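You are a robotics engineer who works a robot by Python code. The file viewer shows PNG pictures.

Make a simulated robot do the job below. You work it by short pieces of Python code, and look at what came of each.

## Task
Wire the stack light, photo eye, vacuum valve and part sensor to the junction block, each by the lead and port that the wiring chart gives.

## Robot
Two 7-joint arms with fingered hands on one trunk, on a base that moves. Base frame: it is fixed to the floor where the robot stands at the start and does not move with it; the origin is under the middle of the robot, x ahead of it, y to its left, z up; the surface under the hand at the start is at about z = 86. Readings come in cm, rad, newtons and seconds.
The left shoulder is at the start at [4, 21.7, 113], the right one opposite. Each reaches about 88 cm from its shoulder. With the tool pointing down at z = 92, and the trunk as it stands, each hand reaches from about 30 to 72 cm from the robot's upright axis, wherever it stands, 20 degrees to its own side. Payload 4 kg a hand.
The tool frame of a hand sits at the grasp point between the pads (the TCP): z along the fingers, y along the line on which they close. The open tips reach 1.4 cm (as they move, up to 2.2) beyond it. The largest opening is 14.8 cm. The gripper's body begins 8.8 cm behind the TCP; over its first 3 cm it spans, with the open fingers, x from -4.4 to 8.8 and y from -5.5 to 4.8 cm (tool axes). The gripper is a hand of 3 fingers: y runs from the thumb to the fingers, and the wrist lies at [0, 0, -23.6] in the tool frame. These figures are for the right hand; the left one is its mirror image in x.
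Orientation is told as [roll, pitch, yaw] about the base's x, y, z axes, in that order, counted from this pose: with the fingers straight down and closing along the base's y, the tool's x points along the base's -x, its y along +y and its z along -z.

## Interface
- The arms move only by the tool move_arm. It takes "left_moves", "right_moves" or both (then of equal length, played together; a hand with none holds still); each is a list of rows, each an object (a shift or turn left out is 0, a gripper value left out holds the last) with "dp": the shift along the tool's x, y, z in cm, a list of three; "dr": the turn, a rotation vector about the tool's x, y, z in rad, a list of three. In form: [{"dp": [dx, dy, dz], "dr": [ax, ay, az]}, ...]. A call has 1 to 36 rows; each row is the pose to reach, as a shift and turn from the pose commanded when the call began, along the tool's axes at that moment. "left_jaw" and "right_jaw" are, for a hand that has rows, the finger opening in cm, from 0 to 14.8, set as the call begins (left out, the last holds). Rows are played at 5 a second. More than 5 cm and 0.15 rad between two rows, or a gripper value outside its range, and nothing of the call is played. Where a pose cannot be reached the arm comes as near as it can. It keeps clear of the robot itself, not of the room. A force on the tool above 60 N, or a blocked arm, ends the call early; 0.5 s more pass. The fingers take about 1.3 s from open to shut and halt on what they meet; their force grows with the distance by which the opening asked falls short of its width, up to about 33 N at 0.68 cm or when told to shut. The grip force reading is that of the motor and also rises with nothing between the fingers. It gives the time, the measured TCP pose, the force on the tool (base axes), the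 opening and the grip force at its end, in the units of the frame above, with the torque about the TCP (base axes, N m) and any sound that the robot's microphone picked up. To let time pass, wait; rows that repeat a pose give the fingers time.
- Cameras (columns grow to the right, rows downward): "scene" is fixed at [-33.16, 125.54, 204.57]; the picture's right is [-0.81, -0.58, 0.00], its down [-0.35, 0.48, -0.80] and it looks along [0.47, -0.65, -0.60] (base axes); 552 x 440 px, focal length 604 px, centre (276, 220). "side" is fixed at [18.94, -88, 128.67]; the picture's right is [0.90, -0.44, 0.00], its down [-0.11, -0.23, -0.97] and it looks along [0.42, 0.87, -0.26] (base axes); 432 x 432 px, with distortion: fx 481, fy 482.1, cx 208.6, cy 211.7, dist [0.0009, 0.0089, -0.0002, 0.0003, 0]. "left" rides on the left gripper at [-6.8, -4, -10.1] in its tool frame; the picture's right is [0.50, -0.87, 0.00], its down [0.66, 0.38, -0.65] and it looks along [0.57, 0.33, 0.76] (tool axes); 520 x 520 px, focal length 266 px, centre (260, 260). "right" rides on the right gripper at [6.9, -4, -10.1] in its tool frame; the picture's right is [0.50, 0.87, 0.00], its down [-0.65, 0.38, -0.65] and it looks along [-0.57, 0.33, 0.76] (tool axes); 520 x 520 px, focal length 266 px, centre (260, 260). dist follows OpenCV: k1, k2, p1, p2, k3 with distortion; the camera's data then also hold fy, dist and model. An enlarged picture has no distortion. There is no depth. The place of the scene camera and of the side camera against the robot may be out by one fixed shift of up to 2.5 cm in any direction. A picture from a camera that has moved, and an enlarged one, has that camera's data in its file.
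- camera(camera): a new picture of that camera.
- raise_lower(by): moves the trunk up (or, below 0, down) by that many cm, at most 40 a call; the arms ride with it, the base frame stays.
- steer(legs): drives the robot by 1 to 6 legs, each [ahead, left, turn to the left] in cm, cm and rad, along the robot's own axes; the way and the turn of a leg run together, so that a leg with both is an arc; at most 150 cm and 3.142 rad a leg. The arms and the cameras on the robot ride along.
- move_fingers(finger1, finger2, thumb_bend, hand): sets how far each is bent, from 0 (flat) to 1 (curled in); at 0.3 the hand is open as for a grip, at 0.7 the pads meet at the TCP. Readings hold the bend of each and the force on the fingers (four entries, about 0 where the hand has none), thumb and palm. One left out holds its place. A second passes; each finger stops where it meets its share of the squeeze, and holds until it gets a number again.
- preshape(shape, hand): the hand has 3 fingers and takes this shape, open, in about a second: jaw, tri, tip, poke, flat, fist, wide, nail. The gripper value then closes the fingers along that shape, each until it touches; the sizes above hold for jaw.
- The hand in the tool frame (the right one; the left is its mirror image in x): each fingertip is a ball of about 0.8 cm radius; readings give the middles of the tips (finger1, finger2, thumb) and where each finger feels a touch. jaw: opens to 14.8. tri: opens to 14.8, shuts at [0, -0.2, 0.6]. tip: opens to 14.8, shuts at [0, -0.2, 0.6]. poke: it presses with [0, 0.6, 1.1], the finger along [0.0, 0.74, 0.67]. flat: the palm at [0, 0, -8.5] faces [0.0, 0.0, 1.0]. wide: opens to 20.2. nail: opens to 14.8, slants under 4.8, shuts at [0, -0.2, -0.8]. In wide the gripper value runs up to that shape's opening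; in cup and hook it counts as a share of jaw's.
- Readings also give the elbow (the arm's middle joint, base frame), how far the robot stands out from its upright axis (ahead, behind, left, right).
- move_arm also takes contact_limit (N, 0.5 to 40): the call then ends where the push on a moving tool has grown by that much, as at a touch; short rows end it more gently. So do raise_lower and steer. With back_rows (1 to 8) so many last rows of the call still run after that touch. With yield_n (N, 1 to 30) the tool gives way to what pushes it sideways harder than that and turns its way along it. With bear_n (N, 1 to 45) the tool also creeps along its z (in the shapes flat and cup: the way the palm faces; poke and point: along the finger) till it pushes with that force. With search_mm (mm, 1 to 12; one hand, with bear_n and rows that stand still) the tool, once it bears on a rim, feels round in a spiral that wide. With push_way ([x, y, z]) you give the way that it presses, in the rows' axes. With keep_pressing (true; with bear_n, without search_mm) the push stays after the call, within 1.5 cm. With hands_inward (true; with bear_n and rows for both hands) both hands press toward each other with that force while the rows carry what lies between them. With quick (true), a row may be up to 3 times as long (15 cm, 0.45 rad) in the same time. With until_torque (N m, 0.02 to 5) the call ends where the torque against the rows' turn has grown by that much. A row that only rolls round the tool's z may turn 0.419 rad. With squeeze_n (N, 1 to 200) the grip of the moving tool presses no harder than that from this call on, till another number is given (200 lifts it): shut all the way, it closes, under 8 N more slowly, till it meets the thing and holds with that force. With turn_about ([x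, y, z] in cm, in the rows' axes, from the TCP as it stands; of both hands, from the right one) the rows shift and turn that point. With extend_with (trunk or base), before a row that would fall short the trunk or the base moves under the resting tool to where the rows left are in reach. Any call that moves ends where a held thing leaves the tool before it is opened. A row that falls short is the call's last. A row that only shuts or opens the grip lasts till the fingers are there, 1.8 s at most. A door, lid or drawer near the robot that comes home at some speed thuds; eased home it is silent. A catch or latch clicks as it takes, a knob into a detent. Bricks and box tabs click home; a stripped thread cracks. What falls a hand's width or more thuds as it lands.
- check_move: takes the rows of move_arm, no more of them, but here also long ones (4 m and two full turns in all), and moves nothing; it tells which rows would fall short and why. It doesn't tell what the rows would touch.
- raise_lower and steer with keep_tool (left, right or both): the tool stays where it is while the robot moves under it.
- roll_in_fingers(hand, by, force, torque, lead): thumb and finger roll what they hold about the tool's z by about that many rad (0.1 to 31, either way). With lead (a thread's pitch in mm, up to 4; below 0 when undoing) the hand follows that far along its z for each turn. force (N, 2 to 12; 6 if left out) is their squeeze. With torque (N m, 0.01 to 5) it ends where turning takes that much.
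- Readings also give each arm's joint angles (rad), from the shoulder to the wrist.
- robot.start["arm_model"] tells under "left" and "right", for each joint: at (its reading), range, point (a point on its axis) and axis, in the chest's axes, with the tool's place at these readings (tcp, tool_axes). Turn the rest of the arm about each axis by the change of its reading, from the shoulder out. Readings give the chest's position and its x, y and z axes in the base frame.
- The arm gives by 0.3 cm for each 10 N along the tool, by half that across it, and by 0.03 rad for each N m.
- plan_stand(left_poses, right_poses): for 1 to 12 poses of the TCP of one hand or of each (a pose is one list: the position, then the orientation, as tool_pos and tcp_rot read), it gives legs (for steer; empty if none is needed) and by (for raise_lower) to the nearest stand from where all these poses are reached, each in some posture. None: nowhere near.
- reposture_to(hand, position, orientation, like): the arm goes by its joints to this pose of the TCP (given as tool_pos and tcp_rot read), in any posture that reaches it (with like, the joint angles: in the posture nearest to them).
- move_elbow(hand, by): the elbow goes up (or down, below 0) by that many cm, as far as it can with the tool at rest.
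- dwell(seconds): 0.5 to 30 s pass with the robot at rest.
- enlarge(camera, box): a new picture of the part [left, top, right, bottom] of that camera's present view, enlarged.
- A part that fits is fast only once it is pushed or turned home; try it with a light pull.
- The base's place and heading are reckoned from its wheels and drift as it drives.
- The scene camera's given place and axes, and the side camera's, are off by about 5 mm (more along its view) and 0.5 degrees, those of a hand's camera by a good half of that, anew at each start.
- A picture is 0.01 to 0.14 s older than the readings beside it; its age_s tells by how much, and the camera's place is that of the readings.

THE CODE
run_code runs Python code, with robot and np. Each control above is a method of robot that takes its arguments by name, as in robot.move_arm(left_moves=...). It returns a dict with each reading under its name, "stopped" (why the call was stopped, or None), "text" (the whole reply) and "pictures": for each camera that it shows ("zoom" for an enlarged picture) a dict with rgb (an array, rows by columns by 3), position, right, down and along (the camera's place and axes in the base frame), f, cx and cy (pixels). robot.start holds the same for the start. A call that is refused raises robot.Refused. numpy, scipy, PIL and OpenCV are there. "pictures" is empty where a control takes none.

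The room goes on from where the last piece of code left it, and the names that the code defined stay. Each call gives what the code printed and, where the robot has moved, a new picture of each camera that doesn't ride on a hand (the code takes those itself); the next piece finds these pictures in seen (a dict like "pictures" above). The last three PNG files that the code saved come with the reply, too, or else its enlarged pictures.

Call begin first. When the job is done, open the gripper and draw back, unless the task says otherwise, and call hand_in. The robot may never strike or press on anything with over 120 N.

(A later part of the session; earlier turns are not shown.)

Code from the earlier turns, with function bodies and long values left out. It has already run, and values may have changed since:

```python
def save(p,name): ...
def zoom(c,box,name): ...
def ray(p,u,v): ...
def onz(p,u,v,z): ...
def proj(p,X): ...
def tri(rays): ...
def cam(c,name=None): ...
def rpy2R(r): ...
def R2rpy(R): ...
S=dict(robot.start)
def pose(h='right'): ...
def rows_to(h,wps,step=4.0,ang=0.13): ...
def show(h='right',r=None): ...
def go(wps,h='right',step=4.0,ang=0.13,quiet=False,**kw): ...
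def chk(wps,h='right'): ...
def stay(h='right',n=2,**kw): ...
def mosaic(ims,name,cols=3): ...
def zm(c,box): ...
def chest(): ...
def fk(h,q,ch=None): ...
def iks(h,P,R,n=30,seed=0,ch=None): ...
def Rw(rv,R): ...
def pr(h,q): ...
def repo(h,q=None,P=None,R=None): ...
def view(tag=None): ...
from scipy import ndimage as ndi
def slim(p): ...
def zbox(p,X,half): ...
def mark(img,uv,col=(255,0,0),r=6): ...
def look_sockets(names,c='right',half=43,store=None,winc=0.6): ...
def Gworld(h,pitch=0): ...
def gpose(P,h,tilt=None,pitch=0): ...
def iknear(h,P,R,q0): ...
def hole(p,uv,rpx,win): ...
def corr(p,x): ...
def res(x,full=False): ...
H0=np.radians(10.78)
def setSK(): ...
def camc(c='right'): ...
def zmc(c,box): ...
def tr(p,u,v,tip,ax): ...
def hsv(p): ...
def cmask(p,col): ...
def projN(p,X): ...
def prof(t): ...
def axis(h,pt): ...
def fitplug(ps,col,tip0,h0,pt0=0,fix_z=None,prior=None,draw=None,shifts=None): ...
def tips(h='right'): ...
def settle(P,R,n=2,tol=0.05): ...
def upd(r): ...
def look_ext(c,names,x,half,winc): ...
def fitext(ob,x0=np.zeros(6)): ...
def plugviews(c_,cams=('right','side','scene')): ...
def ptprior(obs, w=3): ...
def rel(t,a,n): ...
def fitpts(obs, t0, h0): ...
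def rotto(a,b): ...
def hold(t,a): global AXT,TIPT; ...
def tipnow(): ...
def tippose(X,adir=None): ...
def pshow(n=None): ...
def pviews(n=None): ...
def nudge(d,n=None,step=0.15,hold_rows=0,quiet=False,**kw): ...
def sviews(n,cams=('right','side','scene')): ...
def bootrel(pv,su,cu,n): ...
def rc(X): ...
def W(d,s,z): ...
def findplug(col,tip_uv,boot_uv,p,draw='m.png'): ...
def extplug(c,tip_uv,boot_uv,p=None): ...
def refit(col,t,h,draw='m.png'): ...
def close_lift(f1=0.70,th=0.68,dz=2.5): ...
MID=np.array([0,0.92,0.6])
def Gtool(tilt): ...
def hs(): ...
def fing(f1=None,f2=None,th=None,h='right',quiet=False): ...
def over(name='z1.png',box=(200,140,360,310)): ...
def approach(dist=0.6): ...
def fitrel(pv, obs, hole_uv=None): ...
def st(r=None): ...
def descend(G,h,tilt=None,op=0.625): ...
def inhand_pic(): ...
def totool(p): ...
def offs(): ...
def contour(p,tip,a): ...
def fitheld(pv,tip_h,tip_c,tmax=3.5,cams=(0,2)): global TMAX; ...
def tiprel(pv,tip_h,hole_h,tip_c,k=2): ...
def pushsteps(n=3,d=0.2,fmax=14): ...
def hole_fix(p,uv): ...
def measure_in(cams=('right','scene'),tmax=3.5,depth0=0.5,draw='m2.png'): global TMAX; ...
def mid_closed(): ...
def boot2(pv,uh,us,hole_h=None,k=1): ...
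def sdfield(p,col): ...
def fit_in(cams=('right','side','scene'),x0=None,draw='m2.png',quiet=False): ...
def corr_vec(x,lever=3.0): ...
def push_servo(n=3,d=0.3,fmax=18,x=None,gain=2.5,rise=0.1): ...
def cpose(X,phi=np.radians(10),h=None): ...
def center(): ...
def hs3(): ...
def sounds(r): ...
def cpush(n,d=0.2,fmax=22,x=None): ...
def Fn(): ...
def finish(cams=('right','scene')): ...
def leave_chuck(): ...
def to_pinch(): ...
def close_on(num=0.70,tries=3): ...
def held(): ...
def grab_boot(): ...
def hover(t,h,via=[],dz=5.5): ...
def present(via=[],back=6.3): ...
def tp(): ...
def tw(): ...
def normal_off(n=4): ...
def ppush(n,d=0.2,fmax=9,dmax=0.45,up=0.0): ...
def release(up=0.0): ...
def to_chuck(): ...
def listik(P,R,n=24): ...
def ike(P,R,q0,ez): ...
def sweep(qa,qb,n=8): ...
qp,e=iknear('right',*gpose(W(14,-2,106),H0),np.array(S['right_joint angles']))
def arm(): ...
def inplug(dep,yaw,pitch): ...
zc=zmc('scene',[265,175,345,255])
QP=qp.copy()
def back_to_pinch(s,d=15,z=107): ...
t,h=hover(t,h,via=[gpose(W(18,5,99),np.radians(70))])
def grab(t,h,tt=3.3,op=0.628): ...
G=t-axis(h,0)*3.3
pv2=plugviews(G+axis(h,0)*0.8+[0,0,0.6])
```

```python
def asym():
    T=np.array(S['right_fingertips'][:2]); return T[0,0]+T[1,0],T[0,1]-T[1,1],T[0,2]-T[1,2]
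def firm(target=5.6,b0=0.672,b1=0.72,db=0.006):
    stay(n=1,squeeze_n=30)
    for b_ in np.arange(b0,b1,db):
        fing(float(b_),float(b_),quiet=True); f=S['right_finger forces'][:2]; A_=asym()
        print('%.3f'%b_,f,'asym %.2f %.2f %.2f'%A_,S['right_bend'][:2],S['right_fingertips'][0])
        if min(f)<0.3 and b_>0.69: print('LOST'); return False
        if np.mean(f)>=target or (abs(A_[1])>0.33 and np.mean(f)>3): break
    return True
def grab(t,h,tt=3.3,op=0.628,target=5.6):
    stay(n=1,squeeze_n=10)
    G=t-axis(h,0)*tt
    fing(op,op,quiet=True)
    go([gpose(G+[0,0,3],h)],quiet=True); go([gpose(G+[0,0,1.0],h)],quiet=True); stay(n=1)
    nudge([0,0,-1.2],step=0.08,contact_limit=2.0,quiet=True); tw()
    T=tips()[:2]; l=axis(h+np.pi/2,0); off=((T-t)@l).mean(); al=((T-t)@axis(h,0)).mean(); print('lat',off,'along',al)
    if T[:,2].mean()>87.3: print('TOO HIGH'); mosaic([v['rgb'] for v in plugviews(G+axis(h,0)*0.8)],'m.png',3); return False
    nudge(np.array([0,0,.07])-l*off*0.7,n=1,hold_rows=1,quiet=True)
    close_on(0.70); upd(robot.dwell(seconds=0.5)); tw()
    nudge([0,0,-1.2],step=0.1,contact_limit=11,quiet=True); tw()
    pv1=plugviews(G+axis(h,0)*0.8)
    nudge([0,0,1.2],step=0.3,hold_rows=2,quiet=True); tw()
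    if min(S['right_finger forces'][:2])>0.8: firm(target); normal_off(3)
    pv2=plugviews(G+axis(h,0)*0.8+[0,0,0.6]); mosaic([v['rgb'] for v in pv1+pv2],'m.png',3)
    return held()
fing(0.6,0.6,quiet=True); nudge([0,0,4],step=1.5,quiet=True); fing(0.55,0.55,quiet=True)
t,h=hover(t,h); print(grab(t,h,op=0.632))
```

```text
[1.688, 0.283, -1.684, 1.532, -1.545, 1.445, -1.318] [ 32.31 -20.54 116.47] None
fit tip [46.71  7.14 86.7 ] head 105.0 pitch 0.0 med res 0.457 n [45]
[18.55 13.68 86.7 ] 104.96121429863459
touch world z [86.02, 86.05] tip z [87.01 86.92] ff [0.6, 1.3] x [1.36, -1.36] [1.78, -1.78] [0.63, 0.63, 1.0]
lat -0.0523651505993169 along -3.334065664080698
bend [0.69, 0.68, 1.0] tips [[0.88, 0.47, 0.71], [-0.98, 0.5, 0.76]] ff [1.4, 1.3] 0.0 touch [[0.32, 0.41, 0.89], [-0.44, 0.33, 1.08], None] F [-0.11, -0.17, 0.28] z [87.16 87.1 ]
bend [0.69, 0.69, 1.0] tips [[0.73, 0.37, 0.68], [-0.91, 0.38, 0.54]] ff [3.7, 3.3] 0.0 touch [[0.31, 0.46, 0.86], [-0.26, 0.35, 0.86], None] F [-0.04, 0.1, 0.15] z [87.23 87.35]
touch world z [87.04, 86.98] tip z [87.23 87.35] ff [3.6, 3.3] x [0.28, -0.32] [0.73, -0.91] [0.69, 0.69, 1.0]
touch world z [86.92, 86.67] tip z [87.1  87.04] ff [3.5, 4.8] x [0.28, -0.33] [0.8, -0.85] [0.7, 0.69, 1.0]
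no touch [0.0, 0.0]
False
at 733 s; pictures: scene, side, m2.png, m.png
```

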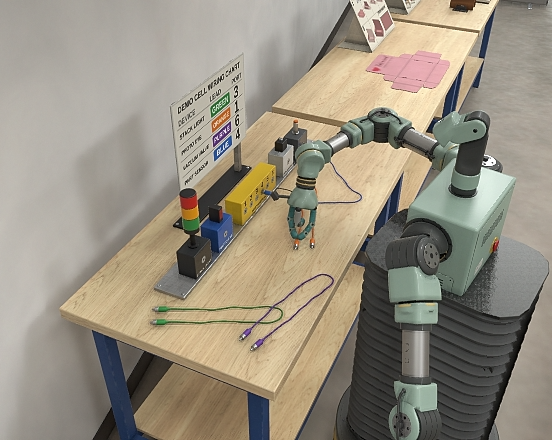

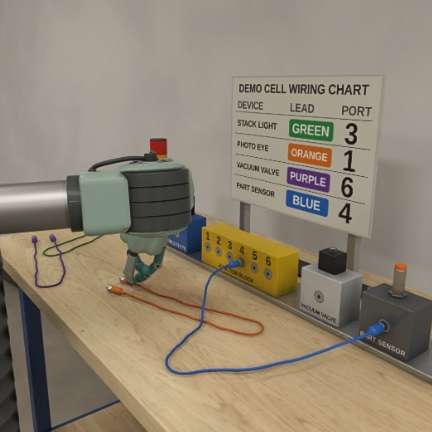

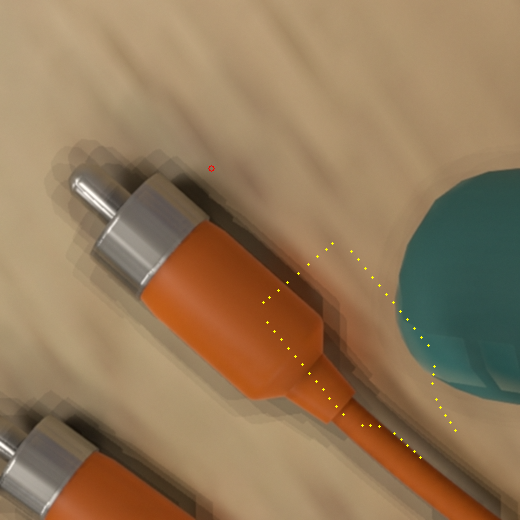

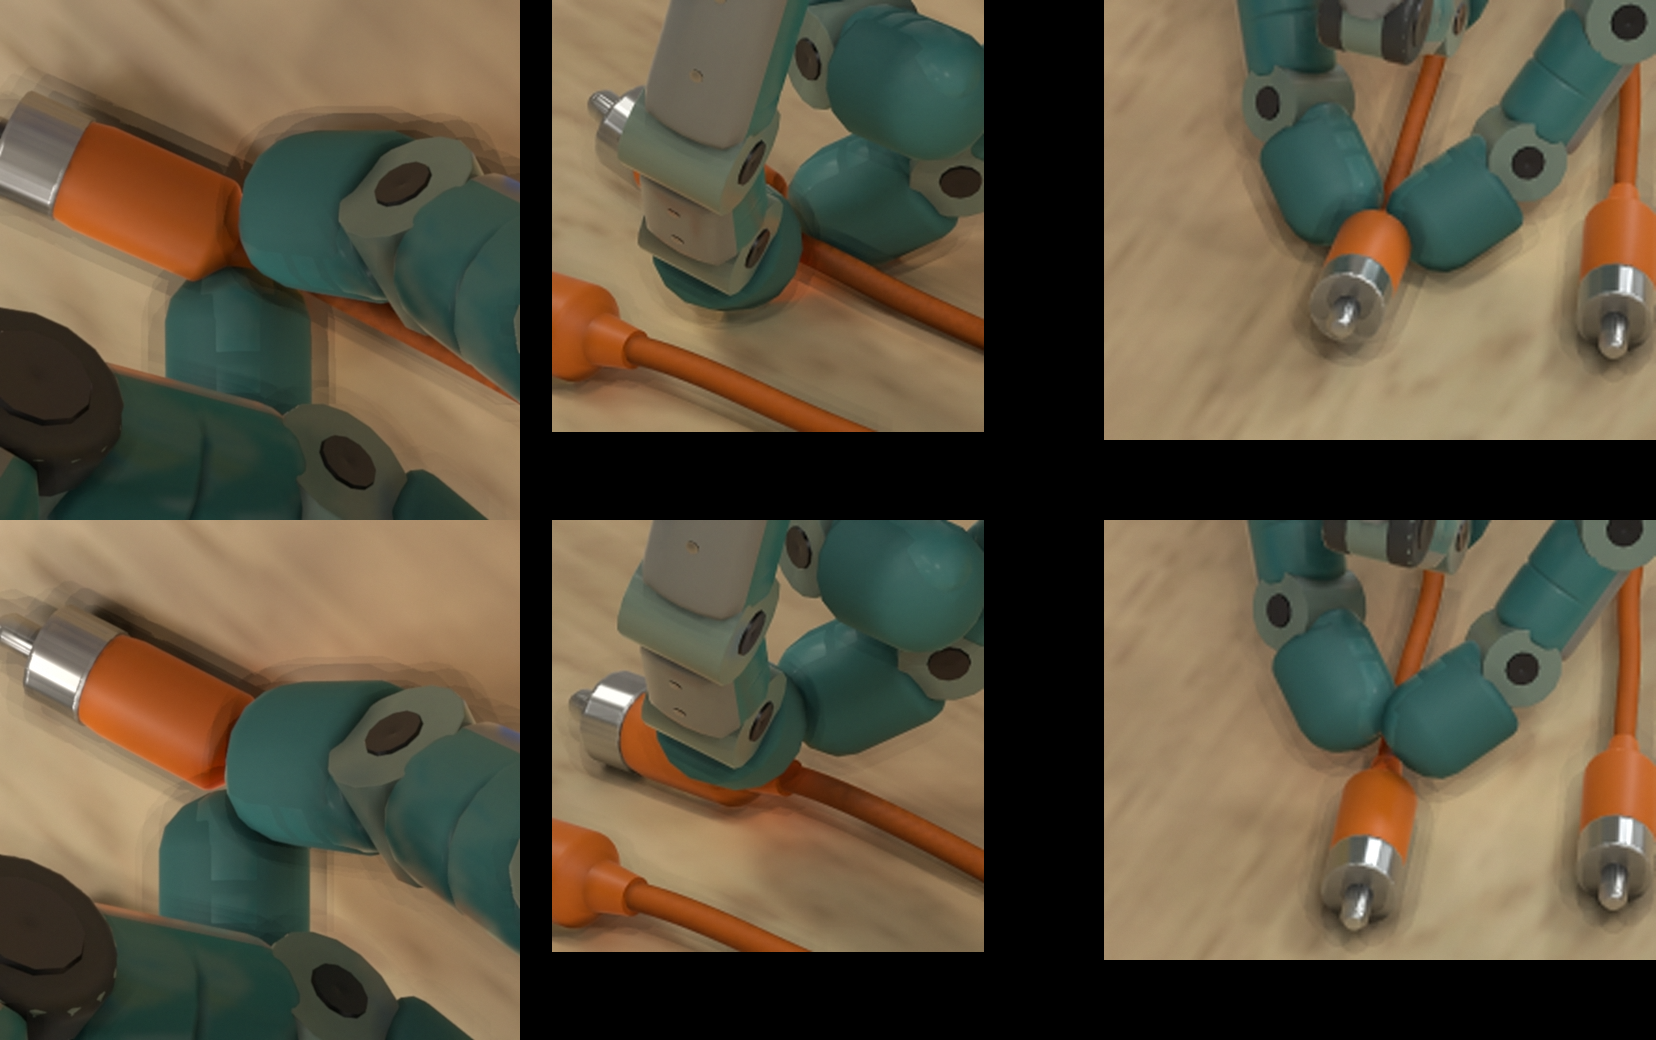

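```python
import io,contextlib
def refit(col,t,h,draw='m.png'):
    p=camc(); d=(t-p['position'])@p['along']; z=zmc('right',zbox(p,t-axis(h,0)*2.3,int(np.clip(4.2*p['f']/d,30,100))))
    m,f=cmask(z,col)
    sd=ndi.distance_transform_edt(~m)-ndi.distance_transform_edt(m); sc=d/z['f']
    def score(t_,h_):
        uv=projN(z,contour(z,t_,axis(h_,0))); r=ndi.map_coordinates(sd,[uv[:,1]-.5,uv[:,0]-.5],order=1,mode='nearest')*sc
        return np.mean(np.minimum(abs(r),0.4))
    cand=[]
    l=axis(h+np.pi/2,0); a=axis(h,0)
    for da in np.arange(-2,2.01,0.4):
        for dl in np.arange(-1.6,1.61,0.32):
            for dh in (-0.3,-0.15,0,0.15,0.3):
                c_=t-a*3.2+a*da+l*dl; t_=c_+axis(h+dh,0)*3.2; cand.append((score(t_,h+dh),t_,h+dh))
    cand.sort(key=lambda c:c[0]); best=None
    for s_,t_,h_ in cand[:3]:
        with contextlib.redirect_stdout(io.StringIO()): t2,a2=fitplug([z],col,t_,h_,fix_z=86.7)
        h2=np.arctan2(a2[1],a2[0]); s2=score(t2,h2)
        if best is None or s2<best[0]: best=(s2,t2,h2)
    t2,a2=fitplug([z],col,best[1],best[2],fix_z=86.7,draw=draw); print('score %.3f'%best[0])
    assert best[0]<0.09,'poor fit'
    return t2,np.arctan2(a2[1],a2[0]),p
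fing(0.6,0.6,quiet=True); nudge([0,0,4],step=1.5,quiet=True); fing(0.52,0.52,quiet=True)
t=t+axis(h,0)*1.4; h=np.radians(114)
t,h=hover(t,h)
```

```text
[1.682, 0.278, -1.677, 1.541, -1.567, 1.412, -1.203] [ 31.81 -20.21 116.31] None
fit tip [45.36  8.92 86.7 ] head 116.0 pitch 0.0 med res 0.014 n [49]
score 0.021
[19.54 15.68 86.7 ] 115.96507239375173
at 738 s; pictures: scene, side, m2.png
```

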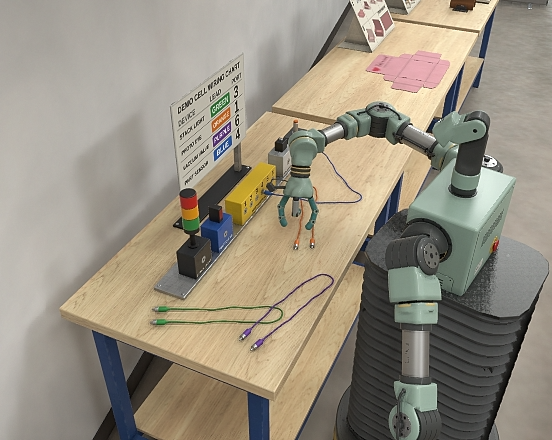

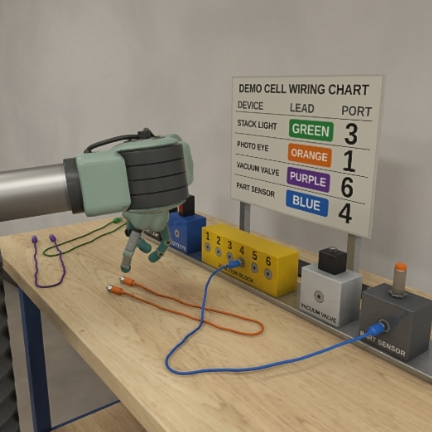

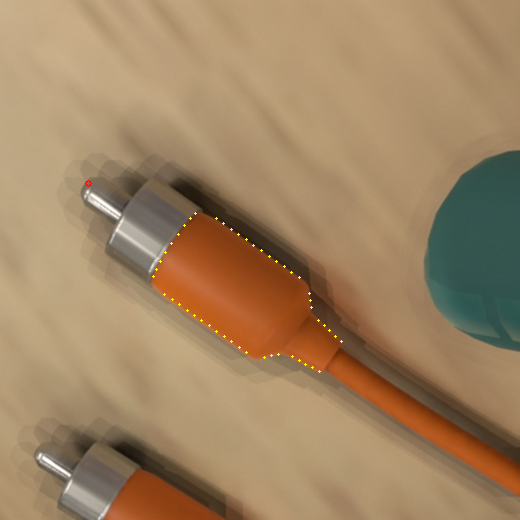

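```python
print(grab(t,h,op=0.63))
```

```text
touch world z [85.96, None] tip z [86.97 87.  ] ff [0.7, 0.2] x [1.43, None] [1.79, -1.79] [0.63, 0.63, 1.0]
lat 0.07165621668008826 along -3.4023520317377107
bend [0.65, 0.65, 0.99] tips [[1.31, 0.68, 0.87], [-1.3, 0.68, 0.87]] ff [3.3, 3.1] 0.1 touch [[0.81, 0.86, 1.08], [-0.73, 0.8, 1.0], None] F [0.29, -0.19, 0.77] z [87.17 87.15]
touch world z [86.99, 87.02] tip z [87.17 87.15] ff [3.7, 3.6] x [0.81, -0.7] [1.31, -1.3] [0.65, 0.65, 1.0]
touch world z [86.96, 86.69] tip z [87.15 87.06] ff [2.3, 4.0] x [0.74, -0.96] [1.35, -1.42] [0.65, 0.65, 1.0]
touch world z [87.98, 87.86] tip z [88.19 88.04] ff [2.0, 1.8] x [0.64, -0.69] [1.42, -1.25] [0.65, 0.65, 1.0]
0.672 [0.0, 0.0] asym -0.08 -0.06 0.02 [0.67, 0.67] [1.15, 0.64, 0.65]
0.678 [0.0, 0.0] asym -0.08 -0.06 0.02 [0.67, 0.67] [1.15, 0.64, 0.65]
0.684 [0.1, 0.0] asym -0.08 -0.05 0.04 [0.68, 0.68] [1.01, 0.56, 0.64]
0.690 [0.0, 0.0] asym 0.01 0.04 0.11 [0.69, 0.69] [0.93, 0.53, 0.71]
LOST
lost
False
at 756 s; pictures: scene, side, m.png
```

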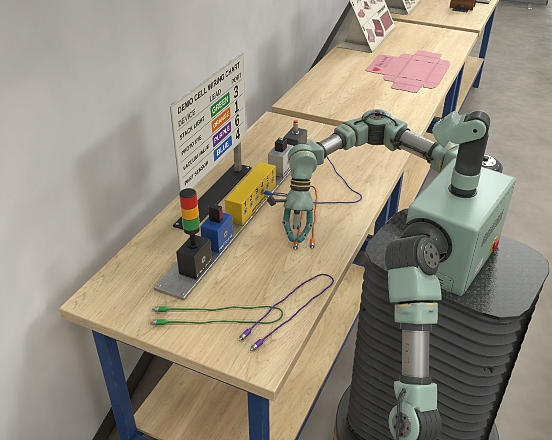

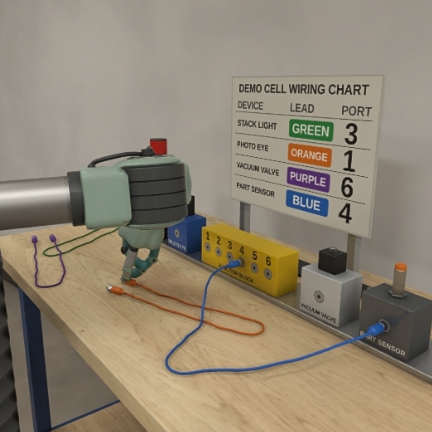

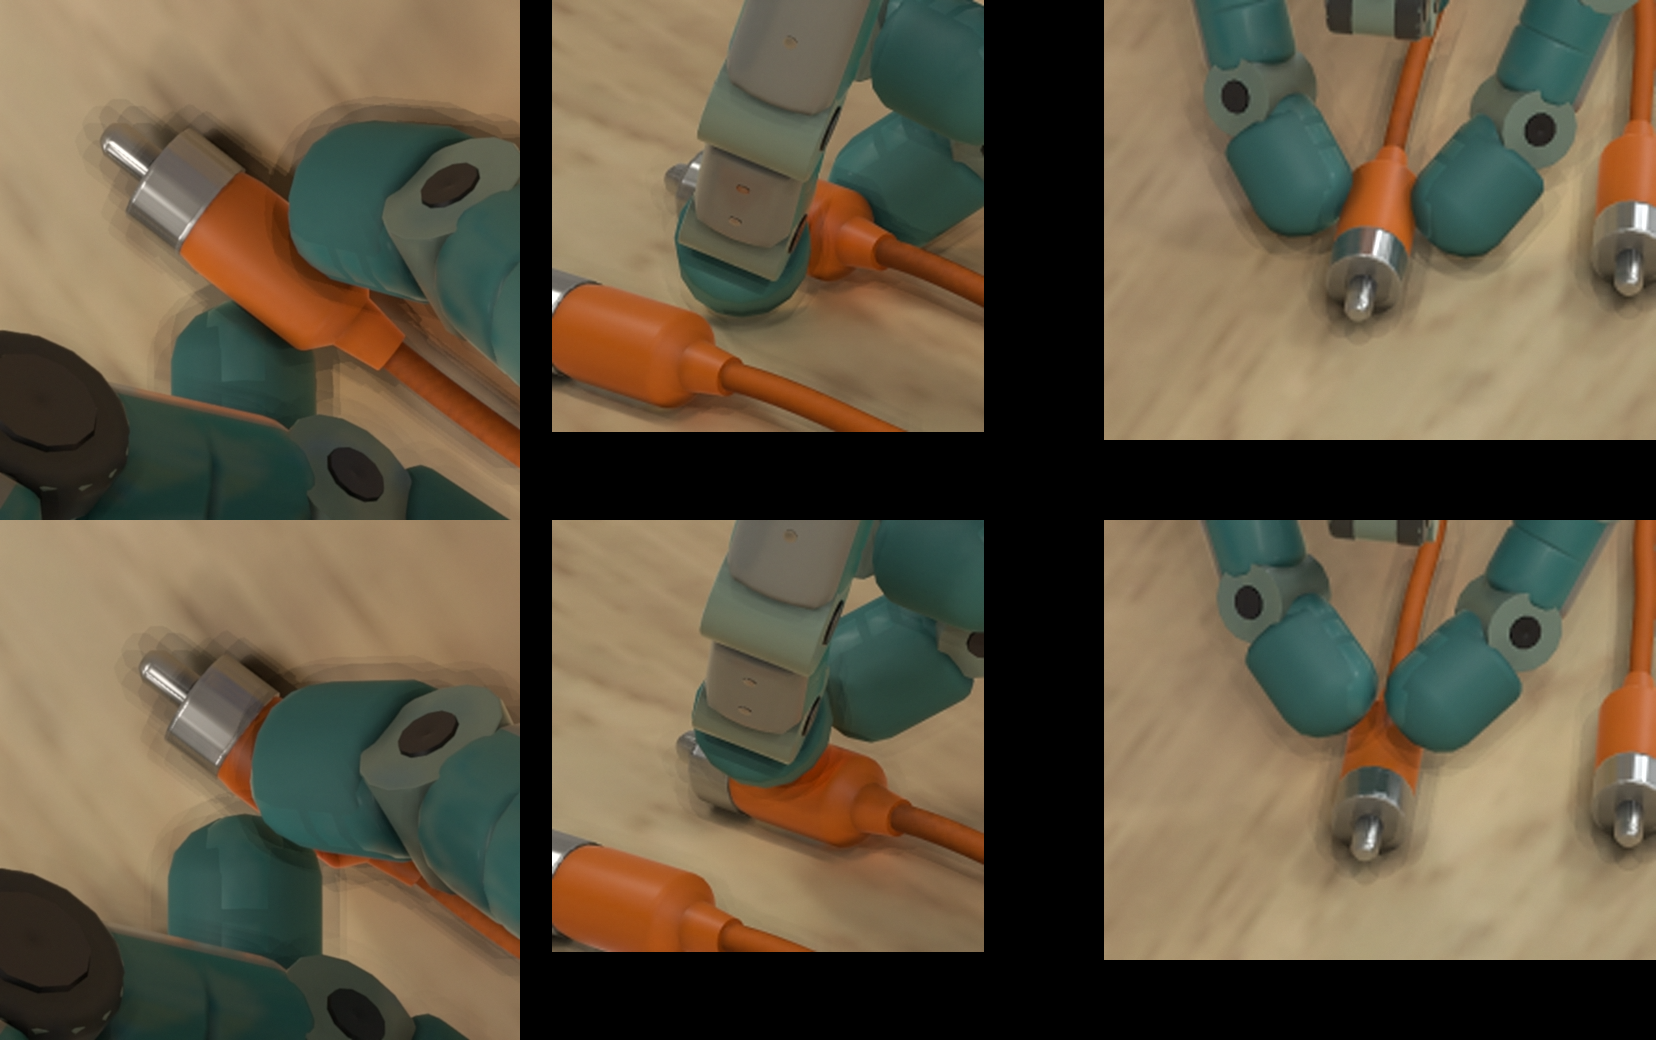

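```python
def grab(t,h,tt=3.3,op=0.628,target=5.6,b0=0.672):
    stay(n=1,squeeze_n=14)
    G=t-axis(h,0)*tt
    fing(op,op,quiet=True)
    go([gpose(G+[0,0,3],h)],quiet=True); go([gpose(G+[0,0,1.0],h)],quiet=True); stay(n=1)
    nudge([0,0,-1.2],step=0.08,contact_limit=2.0,quiet=True); tw()
    T=tips()[:2]; l=axis(h+np.pi/2,0); off=((T-t)@l).mean(); al=((T-t)@axis(h,0)).mean(); print('lat',off,'along',al)
    if T[:,2].mean()>87.3: print('TOO HIGH'); mosaic([v['rgb'] for v in plugviews(G+axis(h,0)*0.8)],'m.png',3); return False
    nudge(np.array([0,0,.07])-l*off*0.7,n=1,hold_rows=1,quiet=True)
    close_on(b0); upd(robot.dwell(seconds=0.5)); tw()
    nudge([0,0,-1.2],step=0.1,contact_limit=11,quiet=True); tw()
    pv1=plugviews(G+axis(h,0)*0.8)
    nudge([0,0,1.2],step=0.3,hold_rows=2,quiet=True); tw()
    if min(S['right_finger forces'][:2])>0.6: firm(target,b0+0.005); normal_off(3)
    pv2=plugviews(G+axis(h,0)*0.8+[0,0,0.6]); mosaic([v['rgb'] for v in pv1+pv2],'m.png',3)
    return held()
def again(t,h):
    fing(0.6,0.6,quiet=True); nudge([0,0,4],step=1.5,quiet=True); fing(0.52,0.52,quiet=True); return hover(t,h)
t,h=again(t,h); print(grab(t,h,op=0.63))
```

```text
[1.684, 0.272, -1.676, 1.564, -1.569, 1.412, -1.215] [ 31.94 -19.97 116.39] None
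fit tip [45.41  8.71 86.7 ] head 116.7 pitch 0.0 med res 0.017 n [49]
score 0.024
[19.53 15.46 86.7 ] 116.7229857191862
touch world z [86.01, None] tip z [86.93 86.96] ff [0.5, 0.1] x [1.5, None] [1.86, -1.75] [0.63, 0.63, 1.0]
lat -0.19743695479700785 along -3.4542806715357726
bend [0.66, 0.67, 1.0] tips [[1.24, 0.68, 0.69], [-1.21, 0.6, 0.61]] ff [4.7, 4.6] 0.0 touch [[0.69, 0.75, 0.79], [-0.7, 0.7, 0.74], None] F [0.0, -0.11, 0.15] z [87.04 87.13]
touch world z [86.83, 86.85] tip z [87.05 87.08] ff [4.7, 4.7] x [0.86, -0.62] [1.24, -1.14] [0.66, 0.67, 1.0]
touch world z [86.58, 86.86] tip z [86.95 87.05] ff [7.0, 4.9] x [1.01, -0.59] [1.42, -1.2] [0.66, 0.67, 1.0]
touch world z [87.84, 88.0] tip z [87.79 88.18] ff [3.1, 2.6] x [0.88, -0.48] [1.64, -1.0] [0.64, 0.68, 1.0]
0.677 [3.3, 3.5] asym 0.09 -0.07 -0.32 [0.67, 0.66] [1.31, 0.6, 0.36]
0.683 [6.6, 7.9] asym -0.19 0.79 0.25 [0.65, 0.68] [1.0, 1.06, 0.92]
touch below tip [0.15 0.5 ] ff [6.3, 7.2] [[0.88, 1.21, 0.81], [-1.19, 0.27, 0.67]]
True
at 778 s; pictures: scene, side, m2.png, m.png
```

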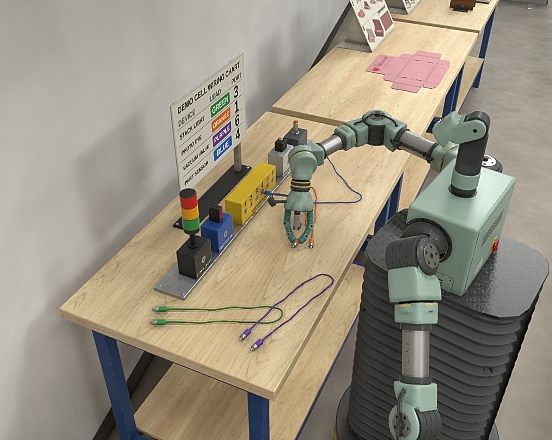

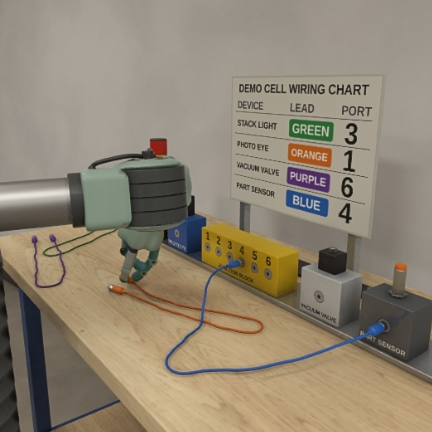

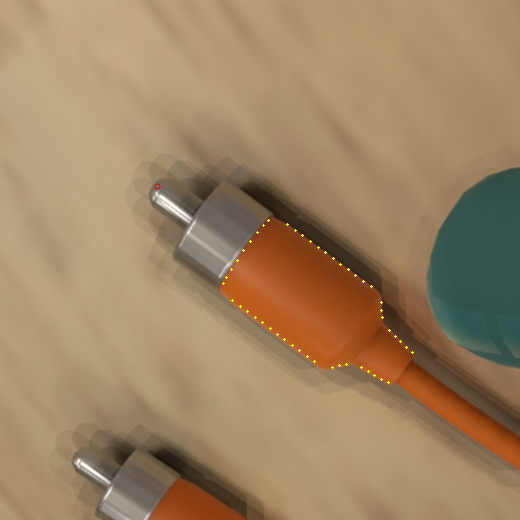

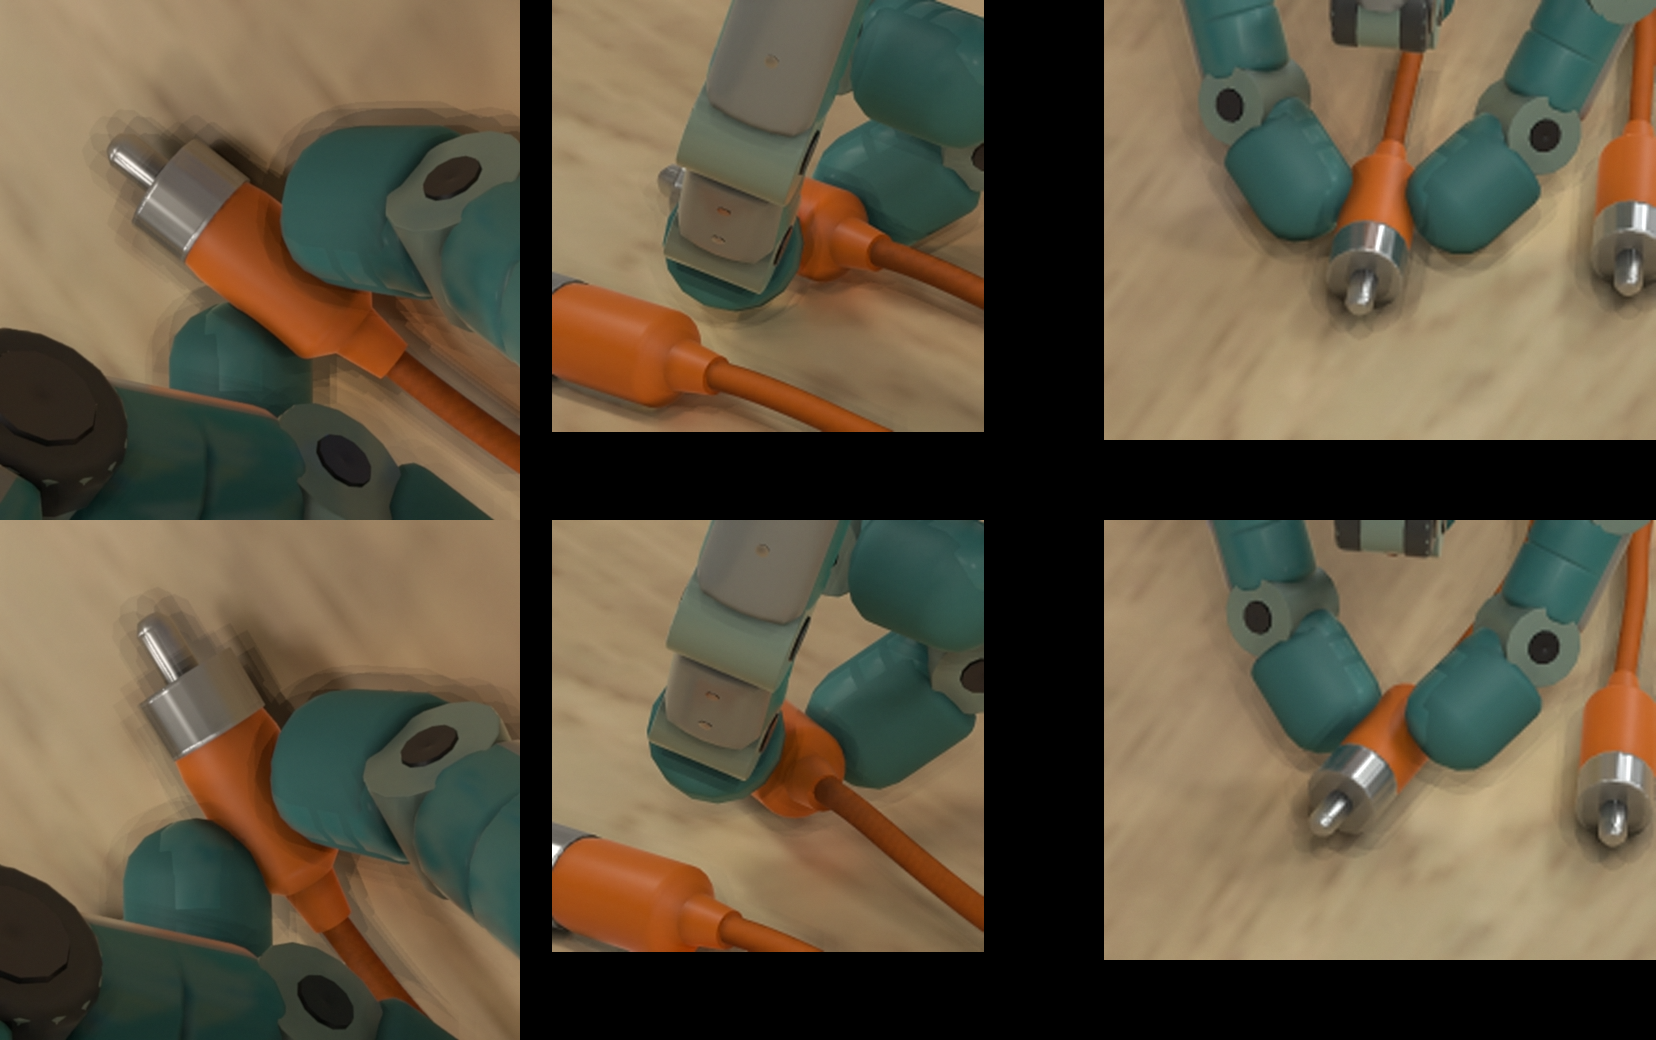

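```python
def grab(t,h,tt=3.3,op=0.628,sq=11,sq2=14):
    stay(n=1,squeeze_n=sq)
    G=t-axis(h,0)*tt
    fing(op,op,quiet=True)
    go([gpose(G+[0,0,3],h)],quiet=True); go([gpose(G+[0,0,1.0],h)],quiet=True); stay(n=1)
    nudge([0,0,-1.2],step=0.08,contact_limit=2.0,quiet=True); tw()
    T=tips()[:2]; l=axis(h+np.pi/2,0); off=((T-t)@l).mean(); al=((T-t)@axis(h,0)).mean(); print('lat',off,'along',al)
    if T[:,2].mean()>87.3: print('TOO HIGH'); mosaic([v['rgb'] for v in plugviews(G+axis(h,0)*0.8)],'m.png',3); return False
    nudge(np.array([0,0,.07])-l*off*0.7,n=1,hold_rows=1,quiet=True)
    close_on(0.70); upd(robot.dwell(seconds=0.5)); tw()
    nudge([0,0,-1.2],step=0.1,contact_limit=11,quiet=True); tw()
    pv1=plugviews(G+axis(h,0)*0.8)
    nudge([0,0,1.2],step=0.3,hold_rows=2,quiet=True); tw()
    if min(S['right_finger forces'][:2])>0.6:
        fing(0.70,0.70,quiet=True); normal_off(2)
        if np.mean(S['right_finger forces'][:2])<3.6: stay(n=1,squeeze_n=sq2); fing(0.70,0.70,quiet=True); normal_off(2)
        print('asym %.2f %.2f %.2f'%asym())
    pv2=plugviews(G+axis(h,0)*0.8+[0,0,0.6]); mosaic([v['rgb'] for v in pv1+pv2],'m.png',3)
    return held()
nudge([0,0,-1.0],step=0.15,contact_limit=2,quiet=True)
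fing(0.62,0.62,quiet=True); upd(robot.dwell(seconds=1.5))
t,h=again(t,h); print(grab(t,h,op=0.63,sq=10))
```

```text
[1.686, 0.269, -1.677, 1.548, -1.564, 1.429, -1.239] [ 31.78 -19.82 116.89] None
fit tip [45.51  8.92 86.7 ] head 104.2 pitch 0.0 med res 0.016 n [49]
score 0.024
[19.39 15.66 86.7 ] 104.20810708082917
touch world z [None, 87.47] tip z [87.32 87.23] ff [0.1, 3.4] x [None, -3.63] [1.82, -2.1] [0.63, 0.61, 1.0]
lat 0.2077175656657806 along -3.434464497164911
bend [0.65, 0.66, 1.0] tips [[1.29, 0.72, 0.93], [-1.22, 0.59, 0.92]] ff [2.4, 3.8] 0.0 touch [[0.75, 0.78, 1.14], [-0.73, 0.75, 1.09], None] F [0.2, 0.01, 0.66] z [87.22 87.28]
touch world z [86.9, 87.05] tip z [87.22 87.36] ff [2.5, 3.9] x [0.78, -0.53] [1.29, -1.07] [0.65, 0.66, 1.0]
touch world z [86.95, 86.87] tip z [87.19 87.18] ff [3.1, 4.8] x [0.78, -0.68] [1.4, -1.21] [0.65, 0.67, 1.0]
touch world z [87.64, 87.71] tip z [88.01 87.99] ff [1.7, 1.9] x [0.65, -0.64] [1.3, -1.19] [0.65, 0.65, 1.0]
touch below tip [0.34 0.36] ff [2.6, 2.7] [[1.33, 0.53, 0.81], [-1.3, 0.63, 0.75]]
touch below tip [0.32 0.25] ff [3.6, 3.8] [[1.33, 0.53, 0.79], [-1.09, 0.51, 0.77]]
asym 0.24 0.02 0.02
True
at 805 s; pictures: scene, side, m2.png, m.png
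```

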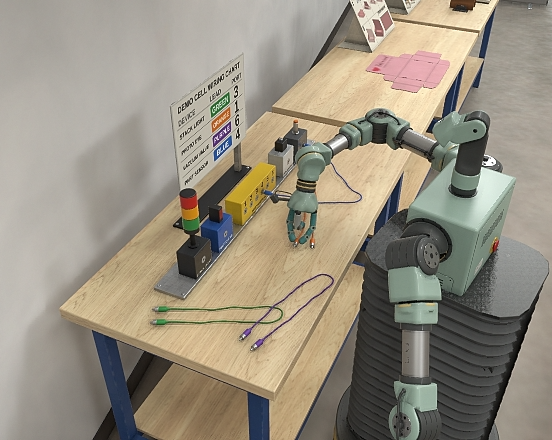

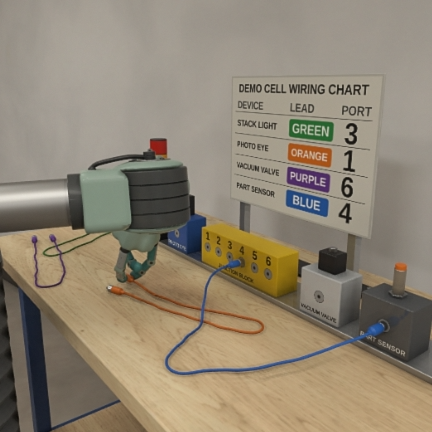

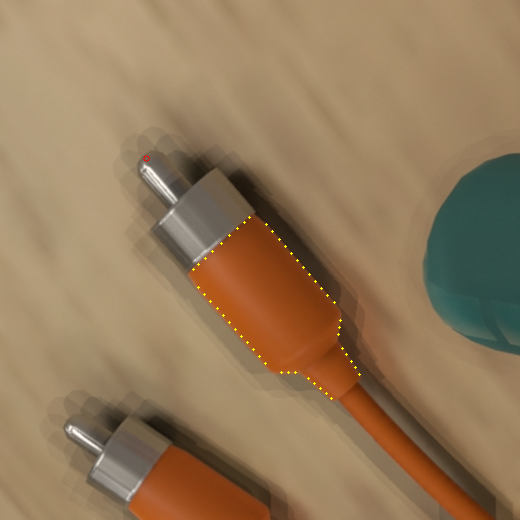

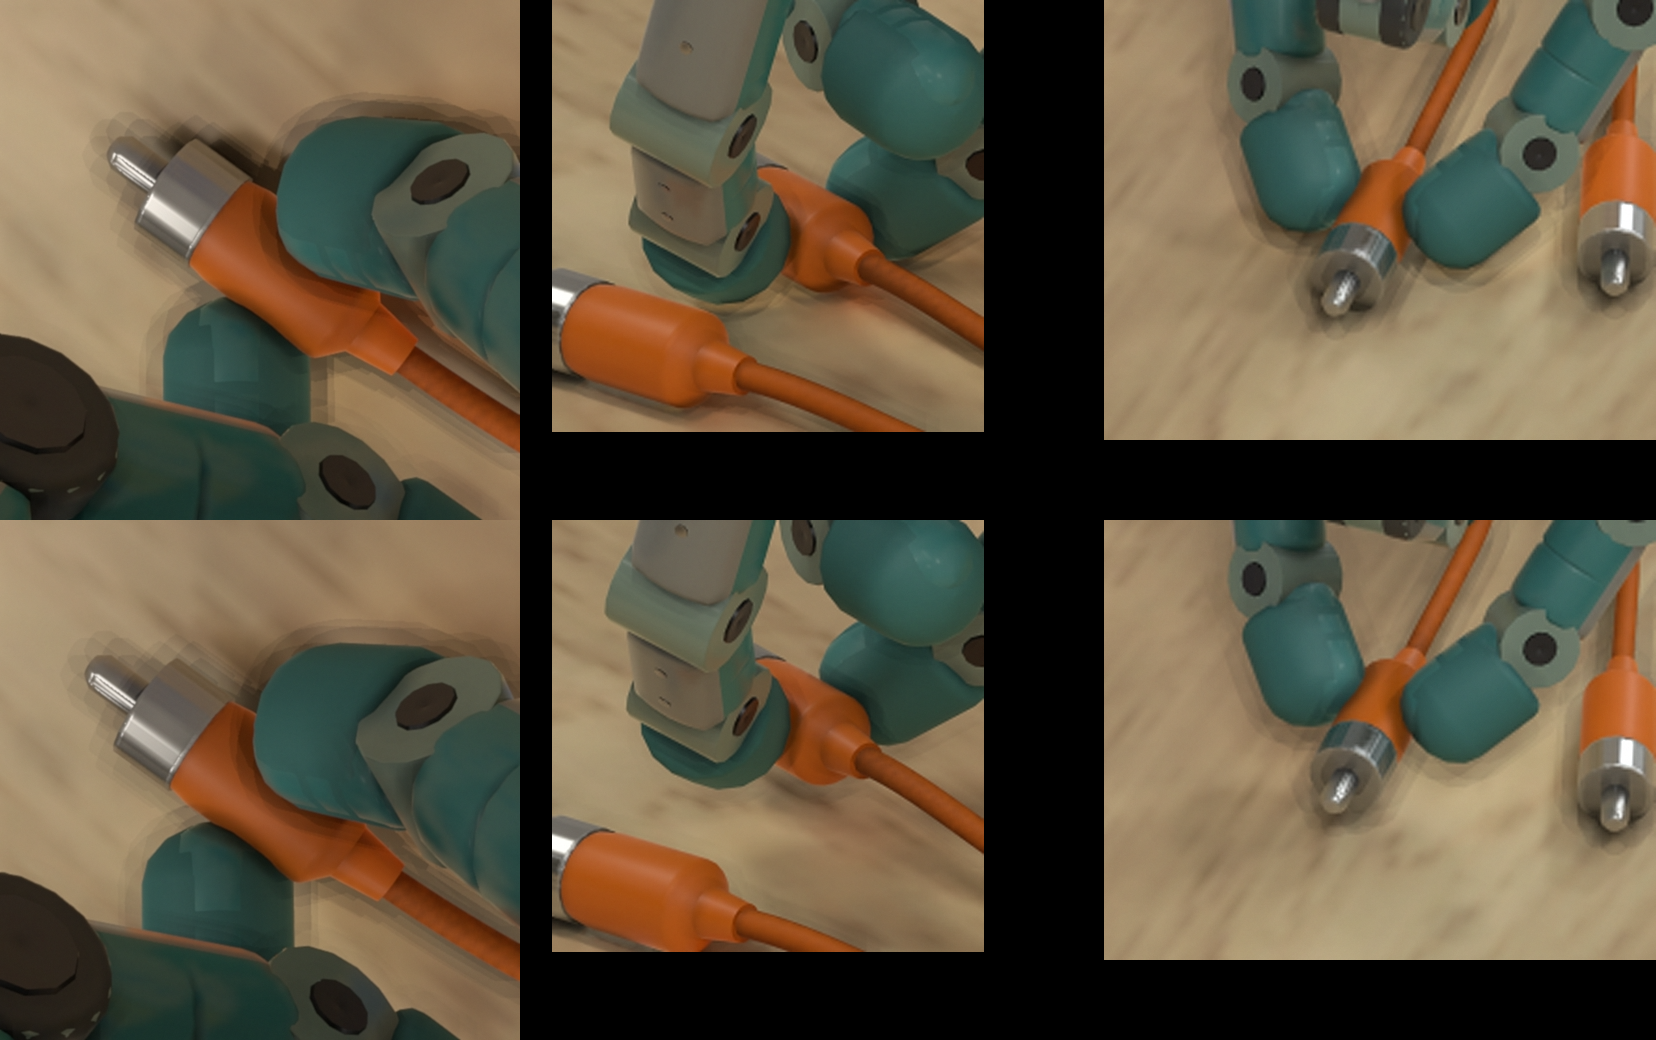

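```python
def gnow():
    P,R=pose(); return P+R@MID
def laydown():
    nudge([0,0,-1.6],step=0.12,contact_limit=2,quiet=True); tw()
    fing(0.62,0.62,quiet=True); upd(robot.dwell(seconds=1.5)); tw()
z_=gnow()[2]; h=np.radians(60)
go([gpose(W(13.5,11,z_+0.2),h)],step=0.8,ang=0.06); tw()
laydown()
t=gnow()+axis(h,0)*3.3; t[2]=86.7
t,h=again(t,h)
```

```text
right pos [52.32, 6.06, 89.32] rot [-0.421, 0.001, 2.621] F [0.2, -0.7, -0.3] w 3.94 g 3.3 stop None t 808.3
touch world z [88.09, 88.21] tip z [88.38 88.41] ff [3.0, 3.0] x [0.78, -0.61] [1.33, -1.1] [0.66, 0.67, 1.0]
touch world z [86.91, 87.03] tip z [87.2  87.39] ff [3.3, 3.6] x [0.7, -0.59] [1.33, -1.12] [0.66, 0.67, 1.0]
no touch [0.0, 0.0]
[1.695, 0.3, -1.672, 1.724, -1.995, 1.293, 0.059] [ 32.5  -21.02 116.93] None
fit tip [52.89  9.15 86.7 ] head 76.0 pitch 0.0 med res 0.011 n [49]
score 0.017
[12.1  14.49 86.7 ] 75.99999657981182
at 819 s; pictures: scene, side, m2.png
```

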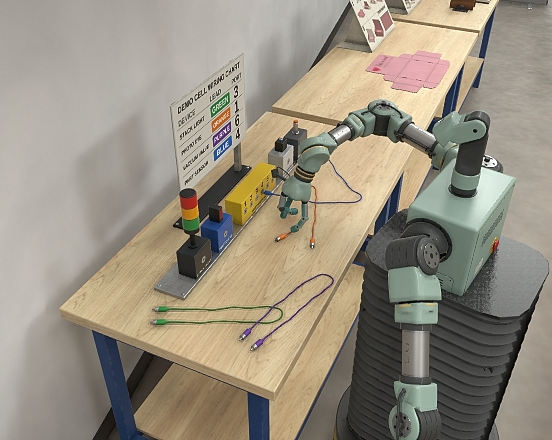

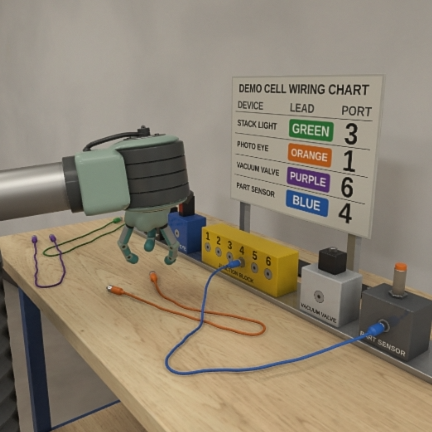

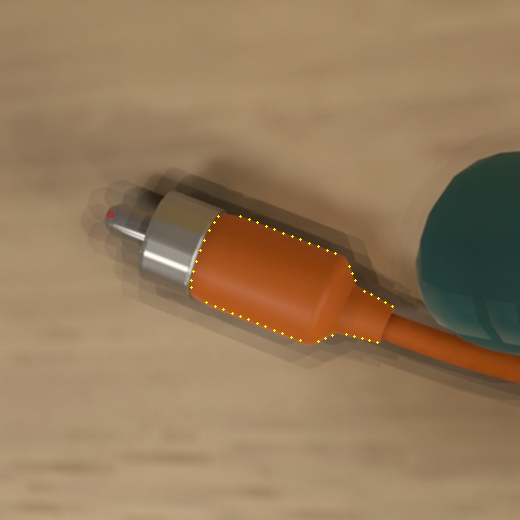

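```python
def grab(t,h,tt=3.3,op=0.63,sq=11,sq2=15):
    stay(n=1,squeeze_n=4)
    G=t-axis(h,0)*tt
    fing(op,op,quiet=True)
    go([gpose(G+[0,0,3],h)],quiet=True); go([gpose(G+[0,0,1.0],h)],quiet=True); stay(n=1)
    nudge([0,0,-1.2],step=0.08,contact_limit=2.0,quiet=True); tw()
    T=tips()[:2]; l=axis(h+np.pi/2,0); off=((T-t)@l).mean(); al=((T-t)@axis(h,0)).mean(); print('lat',off,'along',al)
    if T[:,2].mean()>87.15: print('TOO HIGH'); mosaic([v['rgb'] for v in plugviews(G+axis(h,0)*0.8)],'m.png',3); return False
    nudge(np.array([0,0,.07])-l*off*0.7,n=1,hold_rows=1,quiet=True)
    for i in range(3):
        fing(0.70,0.70,quiet=True); tw()
        if S['right_fingertips'][0][0]-S['right_fingertips'][1][0]<2.85: break
        nudge([0,0,0.04],n=1,quiet=True)
    nudge([0,0,-1.2],step=0.08,contact_limit=6,quiet=True); tw()
    stay(n=1,squeeze_n=sq); fing(0.70,0.70,quiet=True); tw()
    pv1=plugviews(G+axis(h,0)*0.8)
    nudge([0,0,1.2],step=0.3,hold_rows=2,quiet=True); tw()
    if min(S['right_finger forces'][:2])>0.5:
        fing(0.70,0.70,quiet=True); normal_off(2)
        if np.mean(S['right_finger forces'][:2])<3.6: stay(n=1,squeeze_n=sq2); fing(0.70,0.70,quiet=True); normal_off(2)
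        print('asym %.2f %.2f %.2f'%asym())
    pv2=plugviews(G+axis(h,0)*0.8+[0,0,0.6]); mosaic([v['rgb'] for v in pv1+pv2],'m.png',3)
    return held()
print(grab(t,h))
```

```text
no touch [0.0, 0.0]
lat -0.019870222743569754 along -3.269938788381891
touch world z [86.79, 86.73] tip z [87.09 87.01] ff [0.5, 0.5] x [0.72, -0.77] [1.34, -1.46] [0.65, 0.65, 1.0]
touch world z [86.82, 86.84] tip z [87.01 86.96] ff [1.2, 1.2] x [0.69, -0.75] [1.31, -1.41] [0.66, 0.65, 0.99]
touch world z [86.81, 86.75] tip z [87.02 87.01] ff [3.2, 3.3] x [0.7, -0.82] [1.36, -1.43] [0.66, 0.65, 1.0]
touch world z [87.95, 87.87] tip z [88.06 88.06] ff [1.7, 1.8] x [0.66, -0.64] [1.36, -1.43] [0.66, 0.65, 1.0]
touch below tip [0.21 0.13] ff [3.0, 3.0] [[1.21, 0.45, 0.79], [-1.44, 0.57, 0.91]]
touch below tip [0.14 0.15] ff [6.6, 6.6] [[0.95, 0.56, 0.81], [-1.48, 0.51, 0.86]]
asym -0.53 0.05 -0.05
True
at 839 s; pictures: scene, side, m.png
```

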